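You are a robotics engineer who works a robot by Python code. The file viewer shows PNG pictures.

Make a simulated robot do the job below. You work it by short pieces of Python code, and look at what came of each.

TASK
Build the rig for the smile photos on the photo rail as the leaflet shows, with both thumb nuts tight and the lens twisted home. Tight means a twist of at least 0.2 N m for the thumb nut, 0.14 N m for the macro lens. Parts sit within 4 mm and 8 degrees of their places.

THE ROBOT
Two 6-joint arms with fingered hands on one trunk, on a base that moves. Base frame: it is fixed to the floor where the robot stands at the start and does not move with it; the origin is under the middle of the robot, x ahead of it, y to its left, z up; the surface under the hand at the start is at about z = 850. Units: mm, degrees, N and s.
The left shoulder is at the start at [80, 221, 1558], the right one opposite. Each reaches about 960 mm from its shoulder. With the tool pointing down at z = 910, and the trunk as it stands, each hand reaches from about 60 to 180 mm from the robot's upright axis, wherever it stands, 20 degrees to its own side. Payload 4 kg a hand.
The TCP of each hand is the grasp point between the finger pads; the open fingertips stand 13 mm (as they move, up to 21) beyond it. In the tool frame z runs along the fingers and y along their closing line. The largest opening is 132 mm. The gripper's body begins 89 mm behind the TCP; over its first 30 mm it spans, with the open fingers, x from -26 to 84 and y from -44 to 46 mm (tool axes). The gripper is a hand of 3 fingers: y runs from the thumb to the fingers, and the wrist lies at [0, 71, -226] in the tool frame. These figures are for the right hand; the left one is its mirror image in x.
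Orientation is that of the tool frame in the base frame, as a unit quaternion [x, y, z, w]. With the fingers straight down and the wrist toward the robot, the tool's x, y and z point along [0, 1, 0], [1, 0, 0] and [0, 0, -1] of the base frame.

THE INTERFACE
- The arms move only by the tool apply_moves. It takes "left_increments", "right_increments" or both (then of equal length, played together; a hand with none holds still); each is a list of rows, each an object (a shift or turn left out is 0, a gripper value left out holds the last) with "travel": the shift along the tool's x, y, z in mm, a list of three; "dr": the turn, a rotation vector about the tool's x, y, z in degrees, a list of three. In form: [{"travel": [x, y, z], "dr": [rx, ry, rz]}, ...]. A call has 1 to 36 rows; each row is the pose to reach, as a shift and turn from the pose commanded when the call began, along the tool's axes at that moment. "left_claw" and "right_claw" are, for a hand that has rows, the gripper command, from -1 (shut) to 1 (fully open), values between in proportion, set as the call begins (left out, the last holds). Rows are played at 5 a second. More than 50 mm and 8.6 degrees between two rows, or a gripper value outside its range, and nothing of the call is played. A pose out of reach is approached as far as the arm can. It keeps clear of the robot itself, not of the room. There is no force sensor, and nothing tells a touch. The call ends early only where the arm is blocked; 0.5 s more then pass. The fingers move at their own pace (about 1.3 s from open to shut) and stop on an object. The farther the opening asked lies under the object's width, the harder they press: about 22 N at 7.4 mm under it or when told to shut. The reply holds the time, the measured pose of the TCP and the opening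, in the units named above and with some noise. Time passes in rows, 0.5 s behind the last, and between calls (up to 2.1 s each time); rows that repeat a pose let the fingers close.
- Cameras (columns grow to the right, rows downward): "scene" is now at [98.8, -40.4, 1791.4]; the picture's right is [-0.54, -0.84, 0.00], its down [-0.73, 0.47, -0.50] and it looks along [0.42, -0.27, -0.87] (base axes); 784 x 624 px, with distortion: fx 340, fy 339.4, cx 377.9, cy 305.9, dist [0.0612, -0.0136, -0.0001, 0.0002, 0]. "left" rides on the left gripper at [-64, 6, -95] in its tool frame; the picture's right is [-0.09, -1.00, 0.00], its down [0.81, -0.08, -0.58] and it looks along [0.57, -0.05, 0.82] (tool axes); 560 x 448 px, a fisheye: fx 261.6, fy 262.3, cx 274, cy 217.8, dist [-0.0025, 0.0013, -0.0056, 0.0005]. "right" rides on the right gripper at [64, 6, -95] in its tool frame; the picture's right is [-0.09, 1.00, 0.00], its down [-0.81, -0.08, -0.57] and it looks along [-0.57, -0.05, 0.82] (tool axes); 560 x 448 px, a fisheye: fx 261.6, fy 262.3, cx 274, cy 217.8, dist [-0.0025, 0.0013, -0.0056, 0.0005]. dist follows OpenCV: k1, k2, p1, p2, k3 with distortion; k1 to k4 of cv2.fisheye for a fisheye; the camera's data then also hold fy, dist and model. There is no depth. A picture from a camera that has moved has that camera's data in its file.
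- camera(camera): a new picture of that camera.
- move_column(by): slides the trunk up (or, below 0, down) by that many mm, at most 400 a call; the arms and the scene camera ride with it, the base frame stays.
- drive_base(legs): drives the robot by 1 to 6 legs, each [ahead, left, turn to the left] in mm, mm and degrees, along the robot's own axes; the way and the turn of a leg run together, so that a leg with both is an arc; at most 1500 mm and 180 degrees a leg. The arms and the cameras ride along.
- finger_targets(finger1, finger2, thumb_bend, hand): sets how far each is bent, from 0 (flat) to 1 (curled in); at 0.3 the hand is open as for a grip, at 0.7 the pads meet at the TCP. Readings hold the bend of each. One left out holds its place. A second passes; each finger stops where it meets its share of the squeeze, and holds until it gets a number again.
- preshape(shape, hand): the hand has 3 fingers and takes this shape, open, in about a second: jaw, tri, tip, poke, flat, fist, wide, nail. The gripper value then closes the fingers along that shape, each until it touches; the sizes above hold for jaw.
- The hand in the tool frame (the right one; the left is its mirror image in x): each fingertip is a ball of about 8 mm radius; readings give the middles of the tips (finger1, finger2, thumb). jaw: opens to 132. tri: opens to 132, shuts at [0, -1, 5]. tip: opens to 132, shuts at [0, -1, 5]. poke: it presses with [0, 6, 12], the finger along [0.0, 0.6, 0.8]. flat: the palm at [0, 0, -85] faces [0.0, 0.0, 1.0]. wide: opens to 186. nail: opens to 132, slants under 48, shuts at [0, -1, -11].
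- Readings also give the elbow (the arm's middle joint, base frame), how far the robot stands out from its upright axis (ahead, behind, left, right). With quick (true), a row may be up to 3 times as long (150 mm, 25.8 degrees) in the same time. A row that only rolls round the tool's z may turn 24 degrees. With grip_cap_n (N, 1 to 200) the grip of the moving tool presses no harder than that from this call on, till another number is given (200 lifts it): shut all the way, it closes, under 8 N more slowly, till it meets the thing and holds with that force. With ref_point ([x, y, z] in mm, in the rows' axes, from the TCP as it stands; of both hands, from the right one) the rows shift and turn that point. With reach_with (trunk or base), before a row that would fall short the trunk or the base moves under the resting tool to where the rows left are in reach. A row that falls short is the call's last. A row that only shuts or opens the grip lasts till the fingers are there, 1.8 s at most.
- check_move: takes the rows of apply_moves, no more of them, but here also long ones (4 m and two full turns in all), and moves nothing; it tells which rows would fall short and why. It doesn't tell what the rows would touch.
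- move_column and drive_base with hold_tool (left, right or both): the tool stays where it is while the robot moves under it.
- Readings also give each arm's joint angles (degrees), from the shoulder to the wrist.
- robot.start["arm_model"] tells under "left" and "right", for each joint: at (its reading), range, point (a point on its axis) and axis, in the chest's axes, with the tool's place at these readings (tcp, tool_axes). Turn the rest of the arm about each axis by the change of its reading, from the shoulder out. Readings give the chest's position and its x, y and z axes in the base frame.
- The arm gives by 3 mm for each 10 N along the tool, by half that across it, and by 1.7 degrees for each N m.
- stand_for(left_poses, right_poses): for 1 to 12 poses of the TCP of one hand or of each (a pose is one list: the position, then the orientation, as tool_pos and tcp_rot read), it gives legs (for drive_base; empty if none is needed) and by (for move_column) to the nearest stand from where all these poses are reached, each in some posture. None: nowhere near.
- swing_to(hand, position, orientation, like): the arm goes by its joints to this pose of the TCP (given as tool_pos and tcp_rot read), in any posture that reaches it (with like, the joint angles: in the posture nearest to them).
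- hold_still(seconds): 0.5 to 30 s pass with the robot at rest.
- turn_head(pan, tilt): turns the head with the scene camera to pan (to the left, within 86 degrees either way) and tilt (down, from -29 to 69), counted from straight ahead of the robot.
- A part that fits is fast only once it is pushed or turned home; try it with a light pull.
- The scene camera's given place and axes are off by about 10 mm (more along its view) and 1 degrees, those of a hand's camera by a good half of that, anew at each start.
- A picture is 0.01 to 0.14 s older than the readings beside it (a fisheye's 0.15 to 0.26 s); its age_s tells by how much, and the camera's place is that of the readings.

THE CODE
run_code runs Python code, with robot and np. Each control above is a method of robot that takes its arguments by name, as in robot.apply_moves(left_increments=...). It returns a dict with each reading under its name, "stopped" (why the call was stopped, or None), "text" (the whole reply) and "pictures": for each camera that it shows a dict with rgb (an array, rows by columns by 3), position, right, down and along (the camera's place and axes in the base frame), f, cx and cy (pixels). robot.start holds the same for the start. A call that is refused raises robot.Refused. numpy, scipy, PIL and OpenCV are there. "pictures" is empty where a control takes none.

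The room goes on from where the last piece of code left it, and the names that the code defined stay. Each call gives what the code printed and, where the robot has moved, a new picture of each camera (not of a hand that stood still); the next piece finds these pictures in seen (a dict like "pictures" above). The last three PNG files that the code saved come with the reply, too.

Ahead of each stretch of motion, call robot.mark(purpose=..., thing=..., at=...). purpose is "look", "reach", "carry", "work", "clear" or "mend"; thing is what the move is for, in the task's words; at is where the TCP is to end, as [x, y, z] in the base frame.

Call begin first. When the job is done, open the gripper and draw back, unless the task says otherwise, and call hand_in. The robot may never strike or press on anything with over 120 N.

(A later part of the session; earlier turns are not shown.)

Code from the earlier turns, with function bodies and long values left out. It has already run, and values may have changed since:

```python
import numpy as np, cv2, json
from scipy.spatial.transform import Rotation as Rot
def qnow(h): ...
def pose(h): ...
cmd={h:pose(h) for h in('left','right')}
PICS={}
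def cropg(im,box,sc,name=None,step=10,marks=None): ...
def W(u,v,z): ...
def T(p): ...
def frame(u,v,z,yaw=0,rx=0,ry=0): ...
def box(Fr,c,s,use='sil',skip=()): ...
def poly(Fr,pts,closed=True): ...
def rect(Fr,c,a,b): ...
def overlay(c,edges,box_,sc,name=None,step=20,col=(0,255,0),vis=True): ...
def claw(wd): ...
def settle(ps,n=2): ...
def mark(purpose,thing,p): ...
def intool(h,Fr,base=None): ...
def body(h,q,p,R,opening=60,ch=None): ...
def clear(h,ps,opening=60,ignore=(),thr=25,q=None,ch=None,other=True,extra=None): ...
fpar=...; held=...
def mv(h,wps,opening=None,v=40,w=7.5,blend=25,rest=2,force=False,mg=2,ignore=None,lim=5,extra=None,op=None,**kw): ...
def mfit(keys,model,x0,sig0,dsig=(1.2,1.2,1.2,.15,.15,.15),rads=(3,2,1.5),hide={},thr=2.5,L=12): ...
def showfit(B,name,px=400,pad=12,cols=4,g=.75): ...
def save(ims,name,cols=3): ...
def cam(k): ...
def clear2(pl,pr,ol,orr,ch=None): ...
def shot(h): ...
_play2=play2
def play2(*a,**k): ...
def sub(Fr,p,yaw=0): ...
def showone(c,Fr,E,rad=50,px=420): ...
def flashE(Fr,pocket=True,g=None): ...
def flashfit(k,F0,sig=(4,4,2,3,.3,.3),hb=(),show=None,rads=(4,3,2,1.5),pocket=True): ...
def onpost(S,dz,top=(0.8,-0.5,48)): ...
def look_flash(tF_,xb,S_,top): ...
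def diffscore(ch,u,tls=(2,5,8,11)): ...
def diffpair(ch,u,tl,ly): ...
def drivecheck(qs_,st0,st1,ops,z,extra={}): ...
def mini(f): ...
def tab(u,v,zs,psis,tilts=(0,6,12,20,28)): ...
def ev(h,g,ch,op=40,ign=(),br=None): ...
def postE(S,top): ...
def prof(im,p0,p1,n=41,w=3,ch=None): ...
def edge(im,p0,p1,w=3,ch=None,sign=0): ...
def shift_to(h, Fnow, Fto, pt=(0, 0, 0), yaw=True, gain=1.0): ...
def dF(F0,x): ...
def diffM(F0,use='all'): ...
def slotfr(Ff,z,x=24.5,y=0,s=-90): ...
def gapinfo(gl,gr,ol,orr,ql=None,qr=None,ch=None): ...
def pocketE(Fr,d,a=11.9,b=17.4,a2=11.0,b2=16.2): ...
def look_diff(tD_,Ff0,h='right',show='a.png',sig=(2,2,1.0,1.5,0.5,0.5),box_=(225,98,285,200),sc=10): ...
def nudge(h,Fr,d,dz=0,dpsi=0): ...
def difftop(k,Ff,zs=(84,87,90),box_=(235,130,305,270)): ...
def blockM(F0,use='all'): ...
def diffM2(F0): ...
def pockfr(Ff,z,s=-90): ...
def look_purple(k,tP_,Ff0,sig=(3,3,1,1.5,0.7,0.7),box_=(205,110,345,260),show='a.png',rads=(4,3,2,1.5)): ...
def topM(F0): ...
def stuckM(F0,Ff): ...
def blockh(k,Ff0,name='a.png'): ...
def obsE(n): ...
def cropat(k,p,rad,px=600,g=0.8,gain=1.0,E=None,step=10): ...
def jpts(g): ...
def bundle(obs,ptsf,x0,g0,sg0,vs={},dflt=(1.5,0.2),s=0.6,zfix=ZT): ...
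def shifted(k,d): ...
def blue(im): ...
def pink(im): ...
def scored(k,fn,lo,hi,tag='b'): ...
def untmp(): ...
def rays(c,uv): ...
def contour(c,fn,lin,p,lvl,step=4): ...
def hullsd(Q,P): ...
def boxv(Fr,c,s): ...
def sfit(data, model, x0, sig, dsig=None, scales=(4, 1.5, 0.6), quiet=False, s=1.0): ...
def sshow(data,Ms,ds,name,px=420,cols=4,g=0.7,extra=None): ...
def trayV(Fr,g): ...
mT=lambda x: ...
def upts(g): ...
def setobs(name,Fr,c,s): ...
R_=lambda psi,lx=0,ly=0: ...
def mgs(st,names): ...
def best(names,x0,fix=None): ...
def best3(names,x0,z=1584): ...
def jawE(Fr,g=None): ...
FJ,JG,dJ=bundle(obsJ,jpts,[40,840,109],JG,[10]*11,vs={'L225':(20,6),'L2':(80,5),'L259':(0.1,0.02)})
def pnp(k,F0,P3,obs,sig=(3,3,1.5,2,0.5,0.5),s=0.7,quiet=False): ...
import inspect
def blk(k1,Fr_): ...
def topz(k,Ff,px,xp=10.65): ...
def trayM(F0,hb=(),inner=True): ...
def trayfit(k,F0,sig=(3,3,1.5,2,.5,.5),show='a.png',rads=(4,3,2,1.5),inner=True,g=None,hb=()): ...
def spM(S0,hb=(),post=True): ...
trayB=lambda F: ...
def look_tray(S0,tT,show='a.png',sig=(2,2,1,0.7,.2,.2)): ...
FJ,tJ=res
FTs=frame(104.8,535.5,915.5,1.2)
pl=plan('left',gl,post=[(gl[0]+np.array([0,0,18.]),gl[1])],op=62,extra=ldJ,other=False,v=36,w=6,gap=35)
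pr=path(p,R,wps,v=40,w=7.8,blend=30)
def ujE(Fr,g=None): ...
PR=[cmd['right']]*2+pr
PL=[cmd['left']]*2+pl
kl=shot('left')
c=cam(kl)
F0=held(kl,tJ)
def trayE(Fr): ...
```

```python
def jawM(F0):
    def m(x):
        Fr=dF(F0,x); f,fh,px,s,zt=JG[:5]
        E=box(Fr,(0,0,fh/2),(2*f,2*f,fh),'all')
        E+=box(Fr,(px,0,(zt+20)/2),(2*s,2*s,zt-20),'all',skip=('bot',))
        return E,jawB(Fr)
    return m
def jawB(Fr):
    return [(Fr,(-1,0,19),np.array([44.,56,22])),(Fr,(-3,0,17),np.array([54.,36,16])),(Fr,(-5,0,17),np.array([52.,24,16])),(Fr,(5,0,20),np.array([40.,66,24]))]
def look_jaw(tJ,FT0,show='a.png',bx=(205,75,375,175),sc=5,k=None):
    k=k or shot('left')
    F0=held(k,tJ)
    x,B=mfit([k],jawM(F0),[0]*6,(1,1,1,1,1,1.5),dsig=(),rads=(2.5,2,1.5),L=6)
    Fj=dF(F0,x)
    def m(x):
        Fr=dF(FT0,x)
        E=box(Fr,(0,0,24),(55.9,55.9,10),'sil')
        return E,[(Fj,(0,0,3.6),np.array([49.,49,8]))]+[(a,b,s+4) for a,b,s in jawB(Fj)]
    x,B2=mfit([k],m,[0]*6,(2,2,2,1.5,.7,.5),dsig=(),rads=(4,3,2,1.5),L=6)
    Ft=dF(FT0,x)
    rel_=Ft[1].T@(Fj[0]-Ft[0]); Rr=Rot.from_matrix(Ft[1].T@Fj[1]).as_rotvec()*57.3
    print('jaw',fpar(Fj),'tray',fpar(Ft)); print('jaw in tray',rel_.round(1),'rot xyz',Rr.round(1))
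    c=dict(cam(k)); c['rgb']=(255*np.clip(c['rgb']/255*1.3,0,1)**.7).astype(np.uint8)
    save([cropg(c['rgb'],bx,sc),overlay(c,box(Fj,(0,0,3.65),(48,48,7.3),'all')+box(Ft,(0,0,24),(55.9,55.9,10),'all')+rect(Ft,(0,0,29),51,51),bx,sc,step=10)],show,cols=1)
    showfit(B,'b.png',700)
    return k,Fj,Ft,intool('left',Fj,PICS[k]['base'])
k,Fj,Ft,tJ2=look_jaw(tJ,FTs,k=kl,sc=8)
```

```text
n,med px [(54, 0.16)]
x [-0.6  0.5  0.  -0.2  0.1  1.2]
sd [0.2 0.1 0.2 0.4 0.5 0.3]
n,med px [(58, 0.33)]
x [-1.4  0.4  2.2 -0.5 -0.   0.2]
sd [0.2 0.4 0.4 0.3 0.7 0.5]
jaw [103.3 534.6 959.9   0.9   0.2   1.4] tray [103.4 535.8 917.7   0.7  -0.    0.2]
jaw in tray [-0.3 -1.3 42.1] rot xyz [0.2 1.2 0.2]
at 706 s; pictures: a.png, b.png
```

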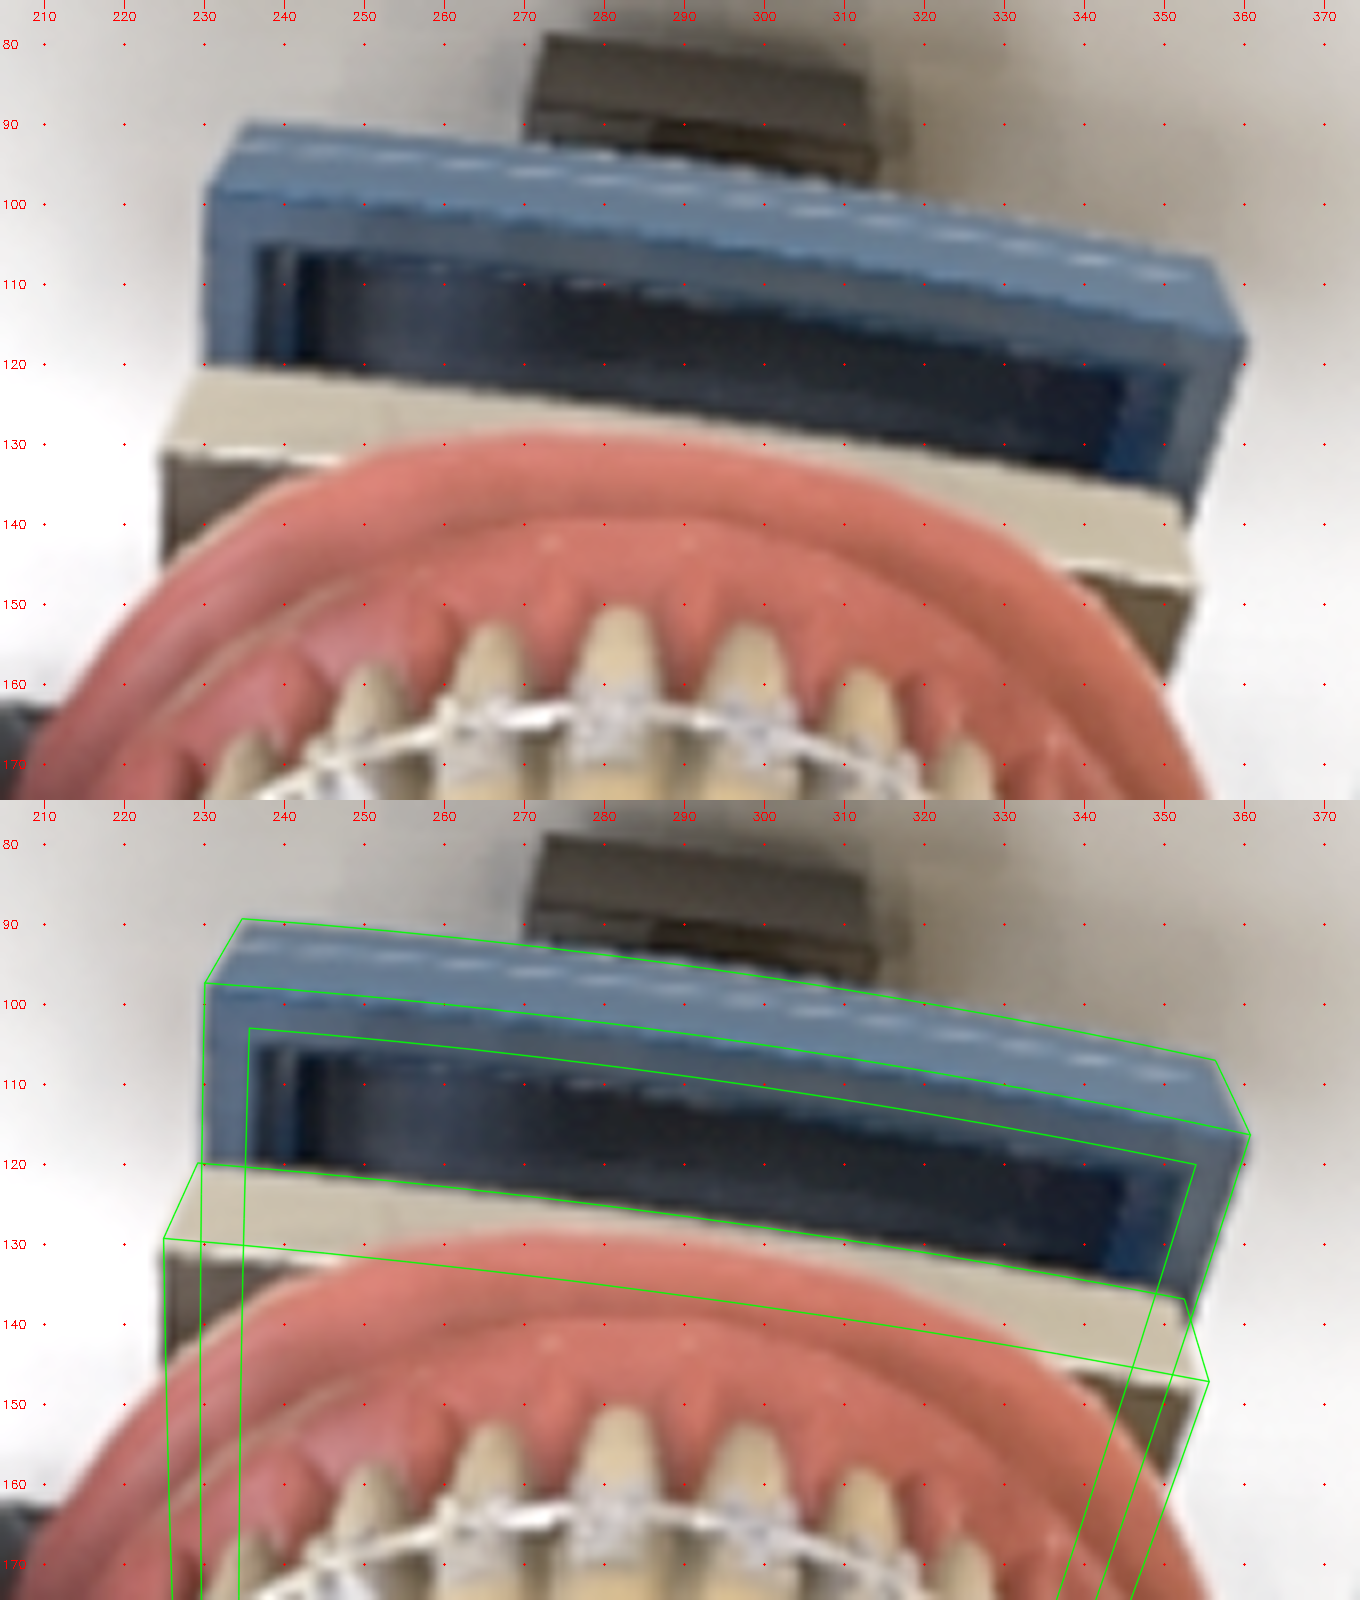

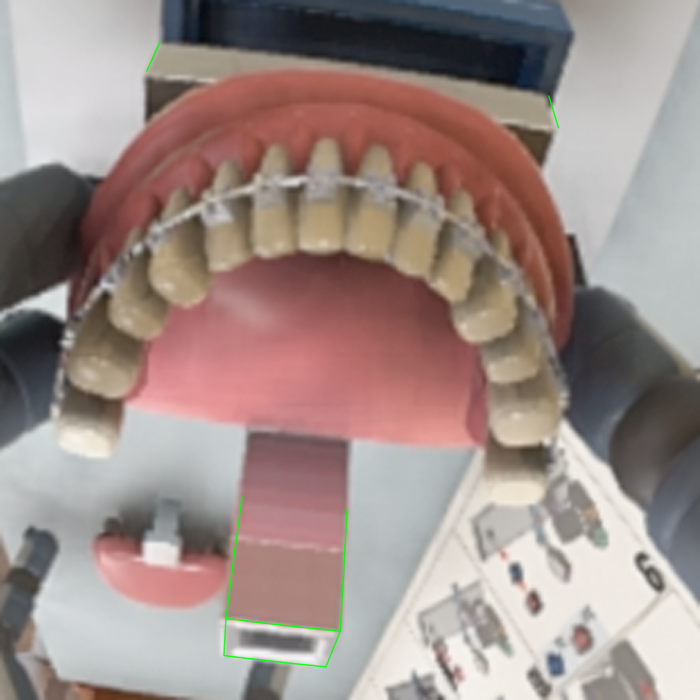

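```python
def seg(Fr,a,b): return poly(Fr,[a,b],False)
def jawM(F0):
    def m(x):
        Fr=dF(F0,x); f,fh,px,s,zt=JG[:5]; fh=8.0
        E=seg(Fr,(-f,-f,0),(-f,f,0))+seg(Fr,(-f,-f,0),(-f,-f,fh))+seg(Fr,(-f,f,0),(-f,f,fh))
        E+=seg(Fr,(-f,-f,fh),(-f+4.5,-f,fh))+seg(Fr,(-f,f,fh),(-f+5,f,fh))+seg(Fr,(-f,-f,fh),(-f,-f+6,fh))+seg(Fr,(-f,f,fh),(-f,f-4,fh))
        E+=seg(Fr,(px-s,-s,16),(px-s,-s,zt))+seg(Fr,(px-s,s,16),(px-s,s,zt))+seg(Fr,(px-s,-s,zt),(px-s,s,zt))+seg(Fr,(px+s,-s,zt),(px+s,s,zt))
        return E,[]
    return m
k,Fj,Ft,tJ2=look_jaw(tJ,FTs,k=kl,sc=8)
```

```text
n,med px [(117, 0.19)]
x [-0.3  0.3 -0.2 -0.2 -0.3  0.9]
sd [0.1 0.1 0.1 0.2 0.3 0.2]
n,med px [(58, 0.33)]
x [-1.4  0.4  2.2 -0.5 -0.   0.2]
sd [0.2 0.4 0.4 0.3 0.7 0.5]
jaw [103.6 534.3 959.6   0.8  -0.2   1.1] tray [103.4 535.8 917.7   0.7  -0.    0.2]
jaw in tray [ 0.1 -1.5 41.9] rot xyz [-0.2  0.9  0.2]
at 706 s; pictures: a.png, b.png
```

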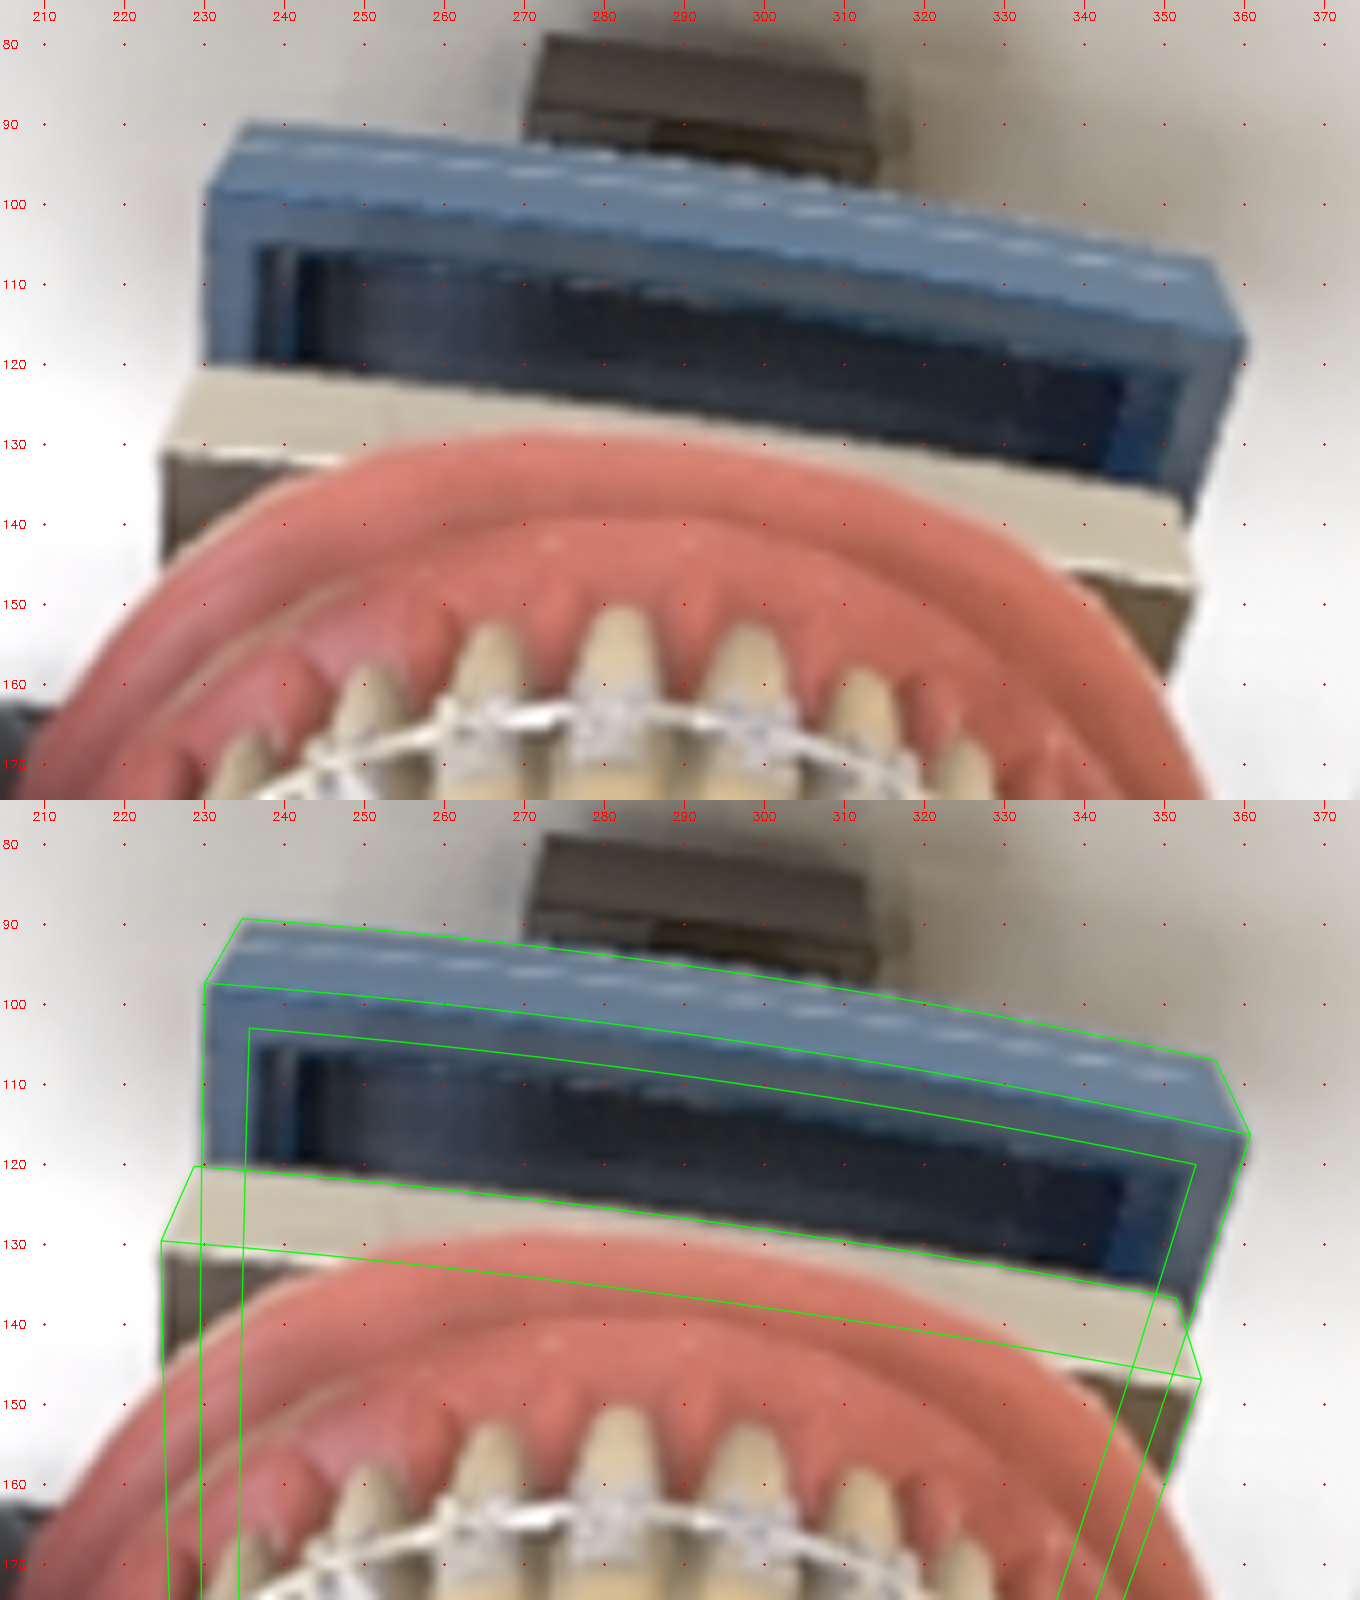

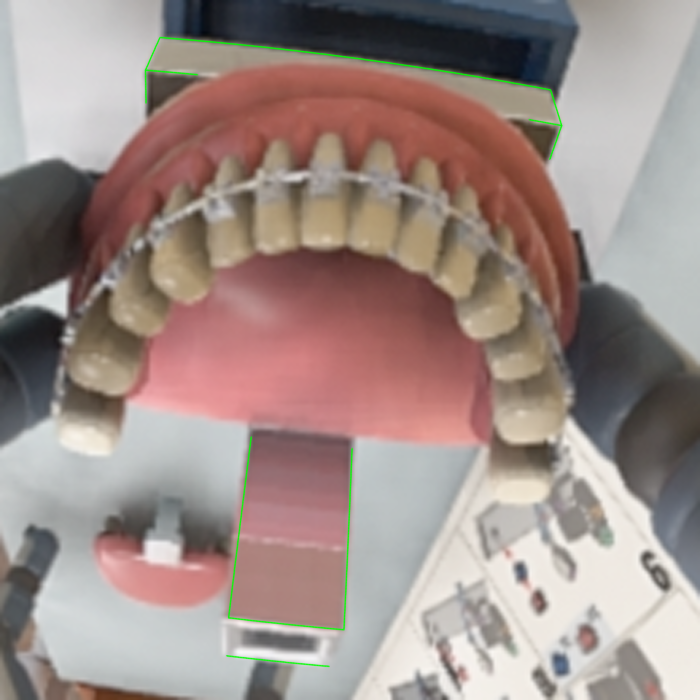

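```python
def rigid(h,Fnow,Fto):
    p,R=cmd[h]; dR=Fto[1]@Fnow[1].T
    pm=pose(h)[0]
    return (p+(Fto[0]+dR@(pm-Fnow[0])-pm), dR@R)
tJ=tJ2
Ftl=frame(*fpar(Ft)[:4])
g=rigid('left',Fj,sub(Ftl,(0,-0.3,32),0)); print(T(g[0])-T(cmd['left'][0]))
mv('left',[g],v=12,rest=3,ignore=('tray','trayc','postR'))
k,Fj,Ft,tJ=look_jaw(tJ,Ft,sc=8)
```

```text
[-0.5  1.1 -9.7]
Traceback (most recent call last):
  File "code511", line 8, in <module>
    mv('left',[g],v=12,rest=3,ignore=('tray','trayc','postR'))
    ~~^^^^^^^^^^^^^^^^^^^^^^^^^^^^^^^^^^^^^^^^^^^^^^^^^^^^^^^^
  File "code99", line 6, in mv
    m,e,o=clear(h,ps,o_,ignore,thr=15,extra=extra);bad=any(v_[0]<lim for v_ in o.values())
          ~~~~~^^^^^^^^^^^^^^^^^^^^^^^^^^^^^^^^^^^
  File "code51", line 29, in clear
    OB_=np.vstack(body(o,qnow(o),*cmd[o],state[o+'_gripper_width'])) if other else None
                  ~~~~^^^^^^^^^^^^^^^^^^^^^^^^^^^^^^^^^^^^^^^^^^^^^
  File "code51", line 18, in body
    arm=seg(sh,el,58,55)+seg(el-axs[2]*30,el+axs[2]*30,60,n=3)+seg(el,f0,55,55,3)+seg(f0,mid,50,42,3)+seg(mid,wr,38)+seg(wr-axs[4]*22,wr+axs[4]*22,48,n=3)+seg(wr,j7,45,n=3)+seg(j7,Tt([0,0,-135]),44,42,3)
        ~~~^^^^^^^^^^^^^
TypeError: seg() takes 3 positional arguments but 4 were given
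at 706 s; pictures: none, as the robot has not moved
```

```python
def lseg(Fr,a,b): return poly(Fr,[a,b],False)
def jawM(F0):
    def m(x):
        Fr=dF(F0,x); f,fh,px,s,zt=JG[:5]; fh=8.0
        E=lseg(Fr,(-f,-f,0),(-f,f,0))+lseg(Fr,(-f,-f,0),(-f,-f,fh))+lseg(Fr,(-f,f,0),(-f,f,fh))
        E+=lseg(Fr,(-f,-f,fh),(-f+4.5,-f,fh))+lseg(Fr,(-f,f,fh),(-f+5,f,fh))+lseg(Fr,(-f,-f,fh),(-f,-f+6,fh))+lseg(Fr,(-f,f,fh),(-f,f-4,fh))
        E+=lseg(Fr,(px-s,-s,16),(px-s,-s,zt))+lseg(Fr,(px-s,s,16),(px-s,s,zt))+lseg(Fr,(px-s,-s,zt),(px-s,s,zt))+lseg(Fr,(px+s,-s,zt),(px+s,s,zt))
        return E,[]
    return m
def seg(a,b,r0,r1=None,n=8):
    r1=r0 if r1 is None else r1
    a=np.array(a,float); b=np.array(b,float)
    return [np.r_[a+(b-a)*s,r0+(r1-r0)*s] for s in np.linspace(0,1,n)]
print(mini(body)[:3000])
print([np.array(x).shape for x in body('right',qnow('right'),*cmd['right'],96)])
print(clear('right',[cmd['right']],96))
```

```text
fk h, q ch True (4) →_, pts; →axs, h; 'right' bool(==) J 1 J -1 →sx; R p sx t3 <fn> →Tt; pts 1 [] pts 2 [] pts 3 [] pts 4 [] pts 5 [] t5 →sh, el; →f0, wr; →j7, f0; wr, f0 - 0.35 * + →mid; seg sh, el 58 55 (4) seg el, axs 2 [] 30 * - el, axs 2 [] 30 * + 60 3 ('n',) (4) + seg el, f0 55 55 3 (5) + seg f0, mid 50 42 3 (5) + seg mid, wr 38 (3) + seg wr, axs 4 [] 22 * - wr, axs 4 [] 22 * + 48 3 ('n',) (4) + seg wr, j7 45 3 ('n',) (4) + seg j7, Tt l0 (0, 0, -135) (1) 44 42 3 (5) + →arm; seg Tt l0 (0, -18, -105) (1) Tt l0 (0, 18, -105) (1) 28 3 ('n',) (4) seg Tt l0 (30, 6, -135) (1) Tt l0 (66, 6, -100) (1) 12 19 3 (5) + →hand; opening 2 / 8 + →y; opening 45 bool(>) J 57 J 52 →kn; l0 →fin; ((12, 1), (-12, 1), (0, -1)) FOR →x_; →s; fin seg Tt x_ s 36 * -88 l3 (1) Tt x_ s kn * -44 l3 (1) 11 12 4 (5) seg Tt x_ s kn * -44 l3 (1) Tt x_ s y 0.55 * kn 0.45 * +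 3 + * -10 l3 (1) 11 9 4 (5) 1 None + seg Tt x_ s y 0.55 * kn 0.45 * + 3 + * -10 l3 (1) Tt x_ s y * 5 l3 (1) 9 8 3 (5) 1 None + += →fin; J np .array arm (1) np .array hand (1) np .array fin (1) t3 RET ;
[(34, 4), (6, 4), (27, 4)]
right rows 1 margin 6.7 err 0.0 near {('table', 'fin'): (17, 0), ('ujaw', 'fin'): (13, 0)} qend [  30.   20.    0.   55.   -6. -108.  -10.]
(np.float64(6.7), np.float64(0.0), {('table', 'fin'): (17, 0), ('ujaw', 'fin'): (13, 0)})
at 706 s; pictures: none, as the robot has not moved
```

```python
mv('left',[g],v=12,rest=3,ignore=('tray','trayc','postR'))
k,Fj,Ft,tJ=look_jaw(tJ,Ft,sc=8)
```

```text
left rows 2 margin 21.7 err 0.0 near {} qend [ -37.   34.    0.   44.   -5.  -39. -150.]
left t 707.4 T [112.7 533.7 965.7] d [ 1.4 -2.3 -1.3] w 59.9 mg 21.7
L298
n,med px [(111, 0.18)]
x [-0.3 -0.1  0.3 -0.2 -0.3  0.7]
sd [0.1 0.1 0.1 0.2 0.3 0.3]
n,med px [(63, 0.34)]
x [ 0.8  0.2 -1.7  0.  -0.1  0.1]
sd [0.2 0.3 0.3 0.3 0.6 0.5]
jaw [105.3 534.6 948.8   0.7  -0.4   0.7] tray [104.2 536.  916.    0.7  -0.1   0.3]
jaw in tray [ 0.9 -1.5 32.8] rot xyz [-0.3  0.4 -0. ]
at 707 s; pictures: scene, left, a.png, b.png
```

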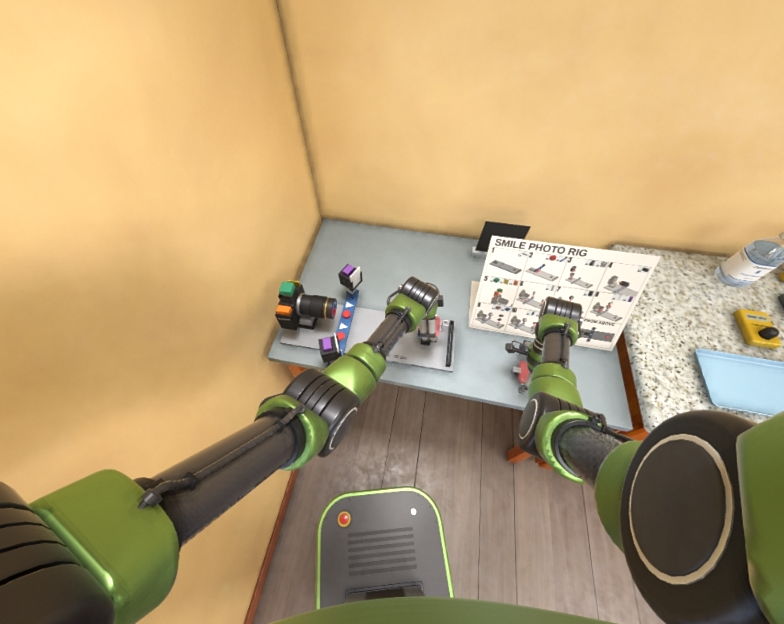

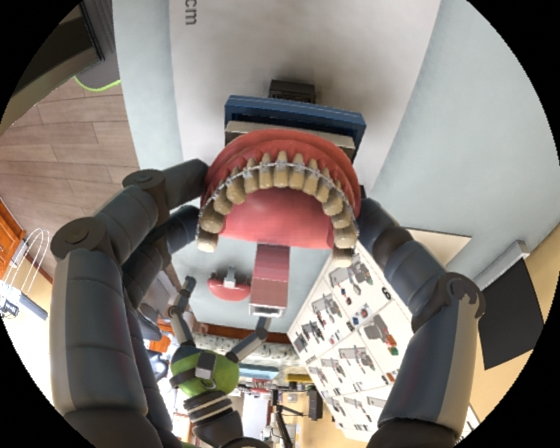

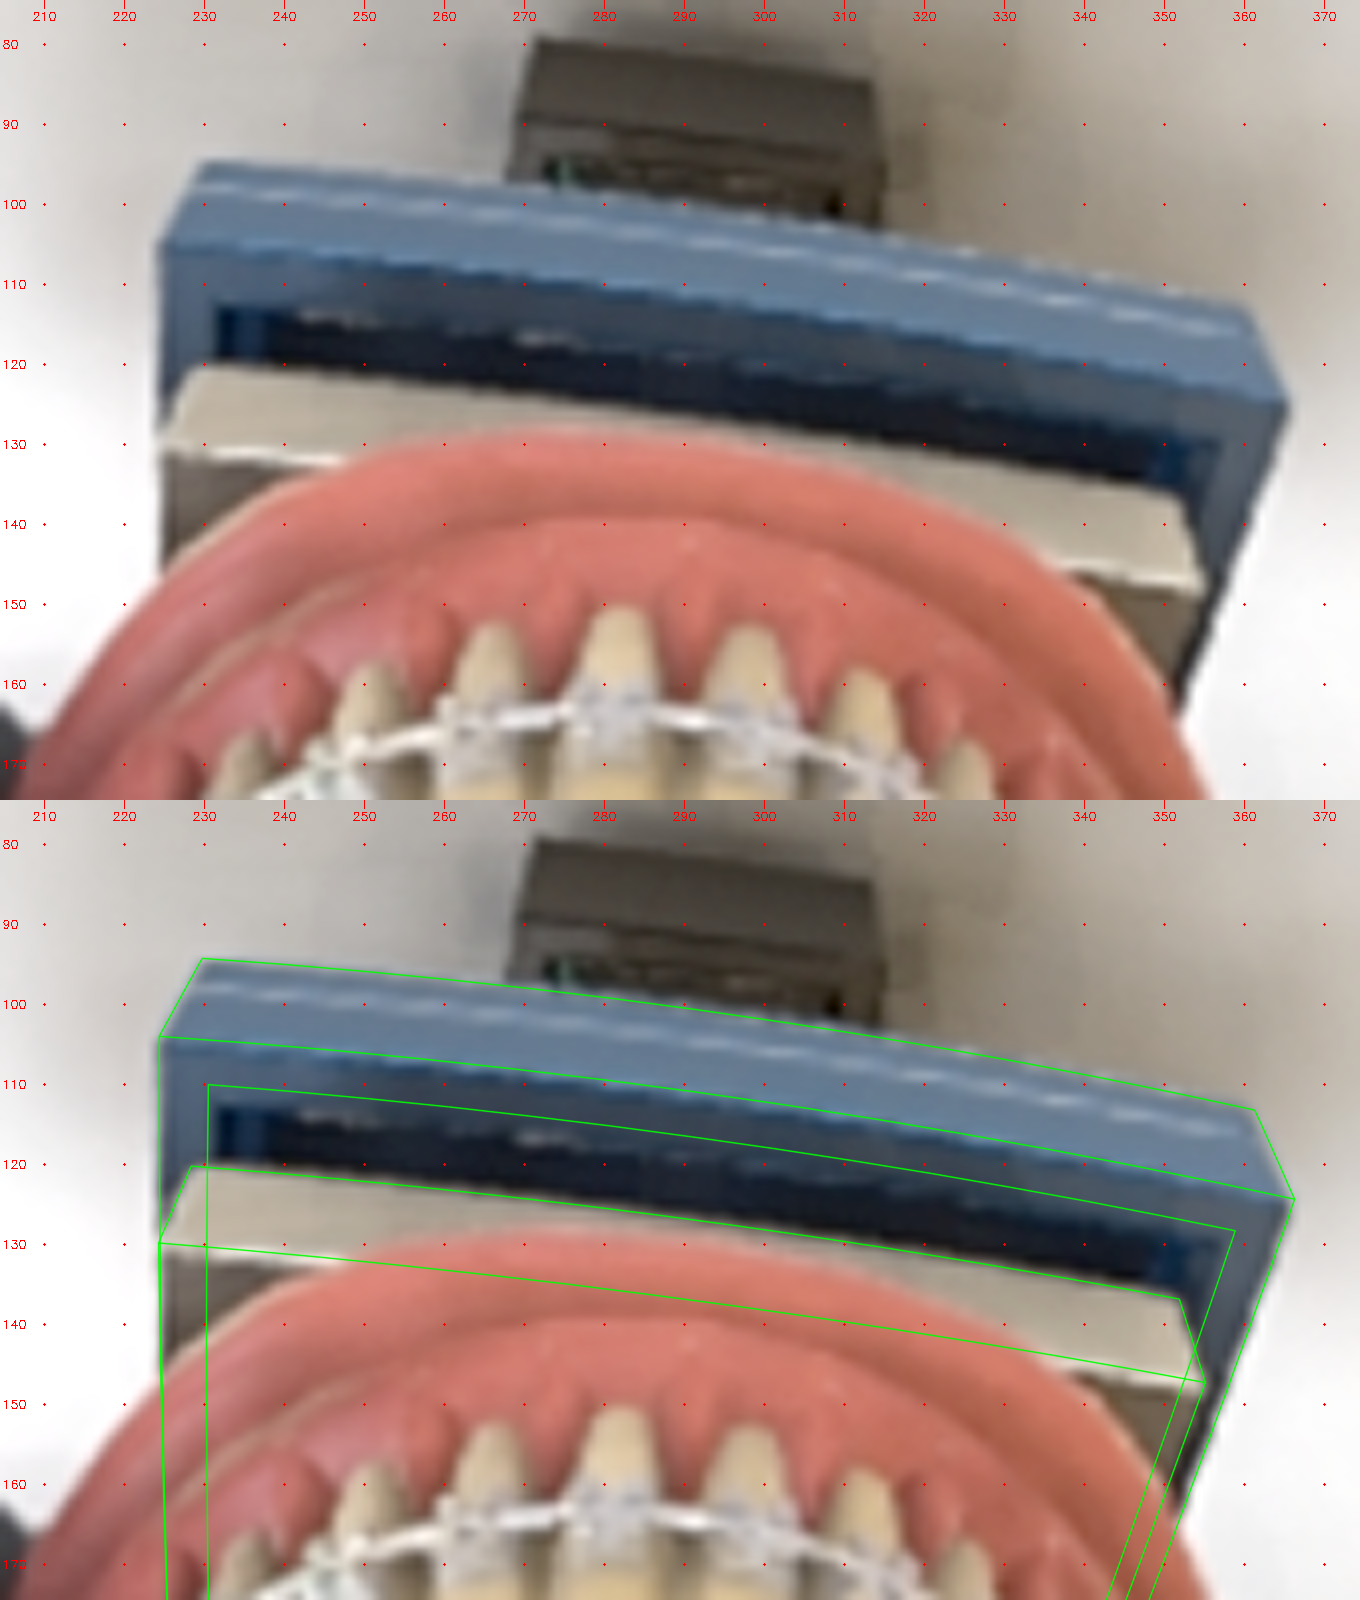

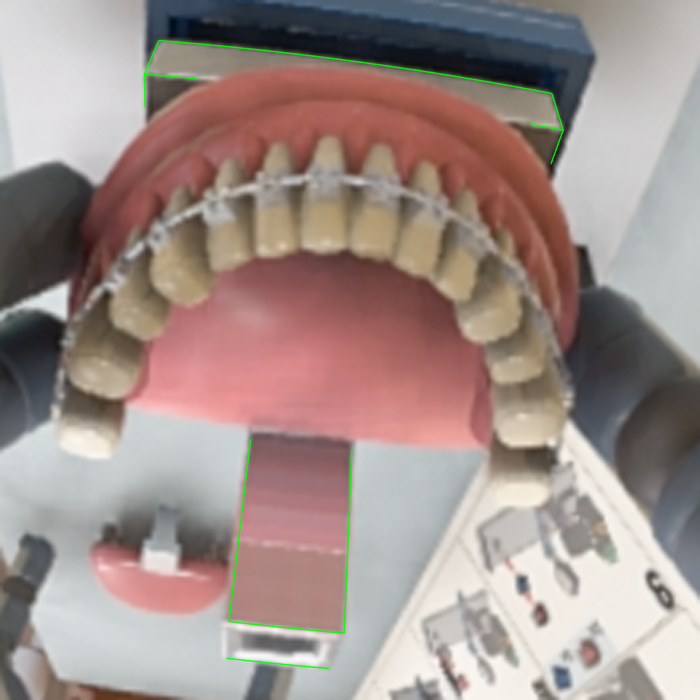

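```python
mv('left',[nudge('left',Ft,(-0.5,1.5),-1.5)],v=8,rest=3,ignore=('tray','trayc','postR'))
k,Fj,Ft,tJ=look_jaw(tJ,Ft,sc=8)
```

```text
left rows 1 margin 21.6 err 0.0 near {} qend [ -37.   34.    0.   43.   -5.  -38. -150.]
left t 708.2 T [112.6 535.8 964.9] d [ 1.7 -1.7 -0.6] w 59.9 mg 21.6
L299
n,med px [(121, 0.19)]
x [ 0.1 -0.1 -0.1  0.  -0.1 -0.2]
sd [0.1 0.1 0.1 0.2 0.3 0.2]
n,med px [(63, 0.29)]
x [ 0.2 -0.4 -0.5 -0.2  0.1  0.1]
sd [0.2 0.3 0.3 0.3 0.6 0.5]
jaw [105.4 536.1 947.5   0.7  -0.3   0.5] tray [104.4 535.6 915.5   0.5  -0.    0.4]
jaw in tray [ 0.7  0.4 32. ] rot xyz [-0.3  0.   0.1]
at 708 s; pictures: scene, a.png, b.png
```

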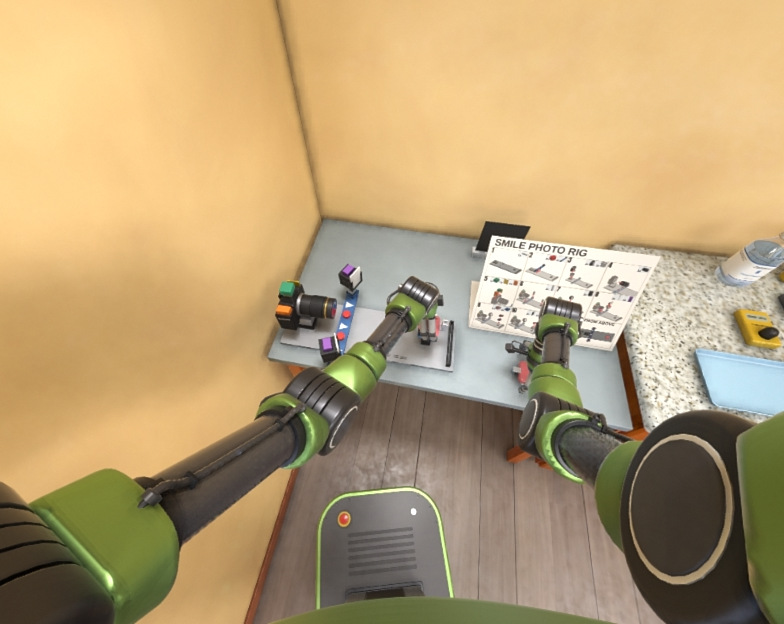

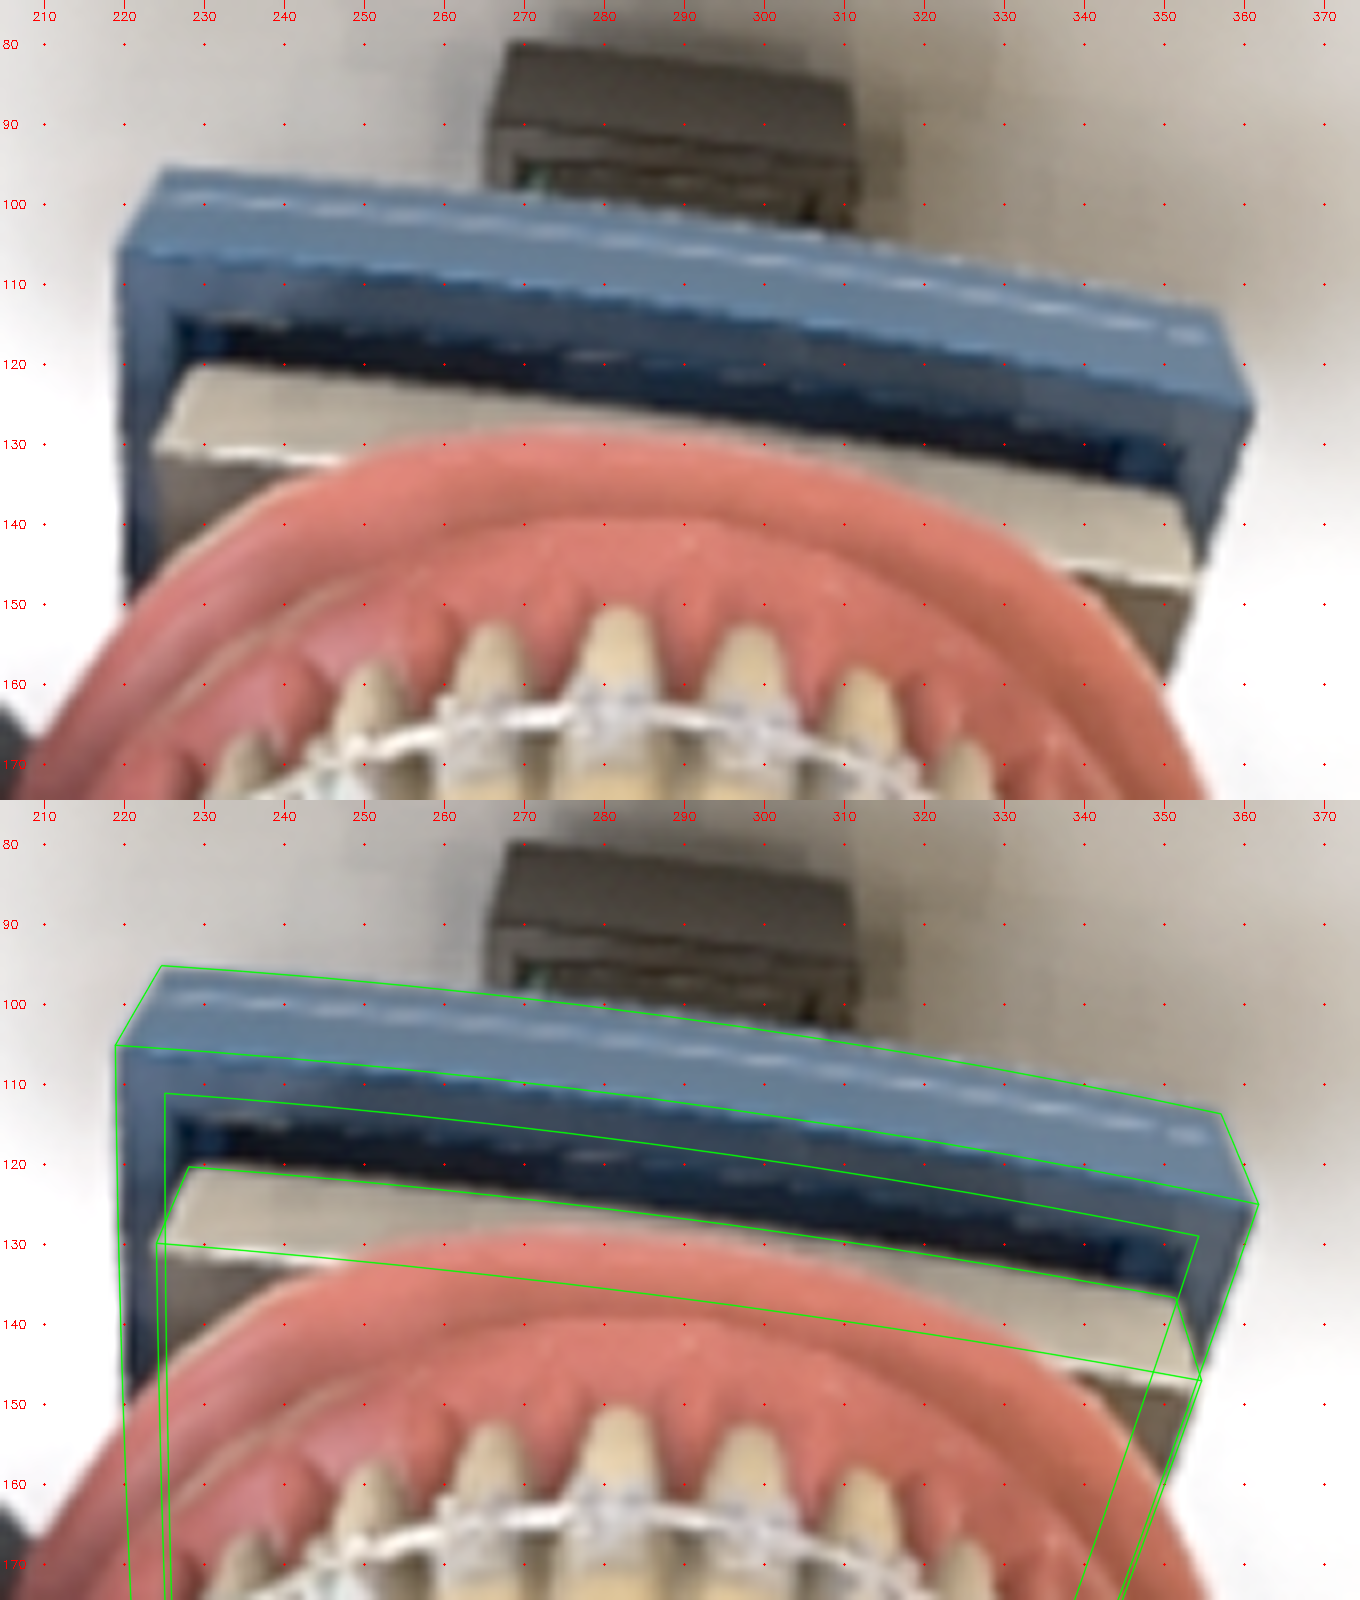

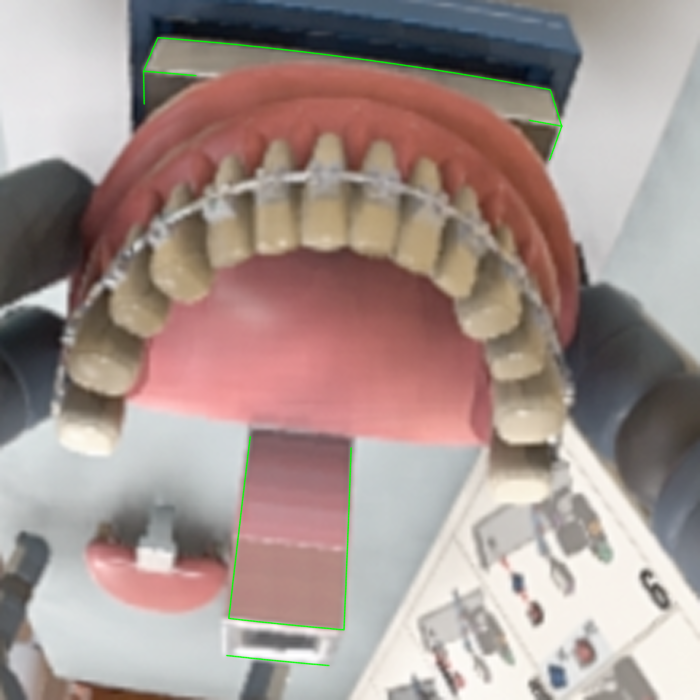

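```python
mv('left',[nudge('left',Ft,(-0.5,-0.2),-9)],v=5,rest=2,ignore=('tray','trayc','postR'))
k,Fj,Ft,tJ=look_jaw(tJ,Ft,sc=8)
```

```text
left rows 4 margin 21.6 err 0.0 near {} qend [ -37.   35.    0.   40.   -5.  -36. -150.]
left t 709.5 T [111.1 535.2 957.4] d [ 0.7 -2.1  0.9] w 59.9 mg 21.6
L300
n,med px [(119, 0.26)]
x [-0.8 -0.   0.2 -0.1  0.  -0.8]
sd [0.2 0.1 0.2 0.2 0.3 0.3]
n,med px [(23, 0.07)]
x [-1.  -0.3  0.1  0.3  0.1 -0. ]
sd [0.2 0.3 0.3 0.3 0.6 0.5]
jaw [102.7 535.3 939.6   0.5  -0.4  -0.3] tray [103.4 535.3 915.6   0.8   0.1   0.4]
jaw in tray [-0.8  0.  24.1] rot xyz [-0.5 -0.7 -0.3]
at 710 s; pictures: scene, left, a.png, b.png
```

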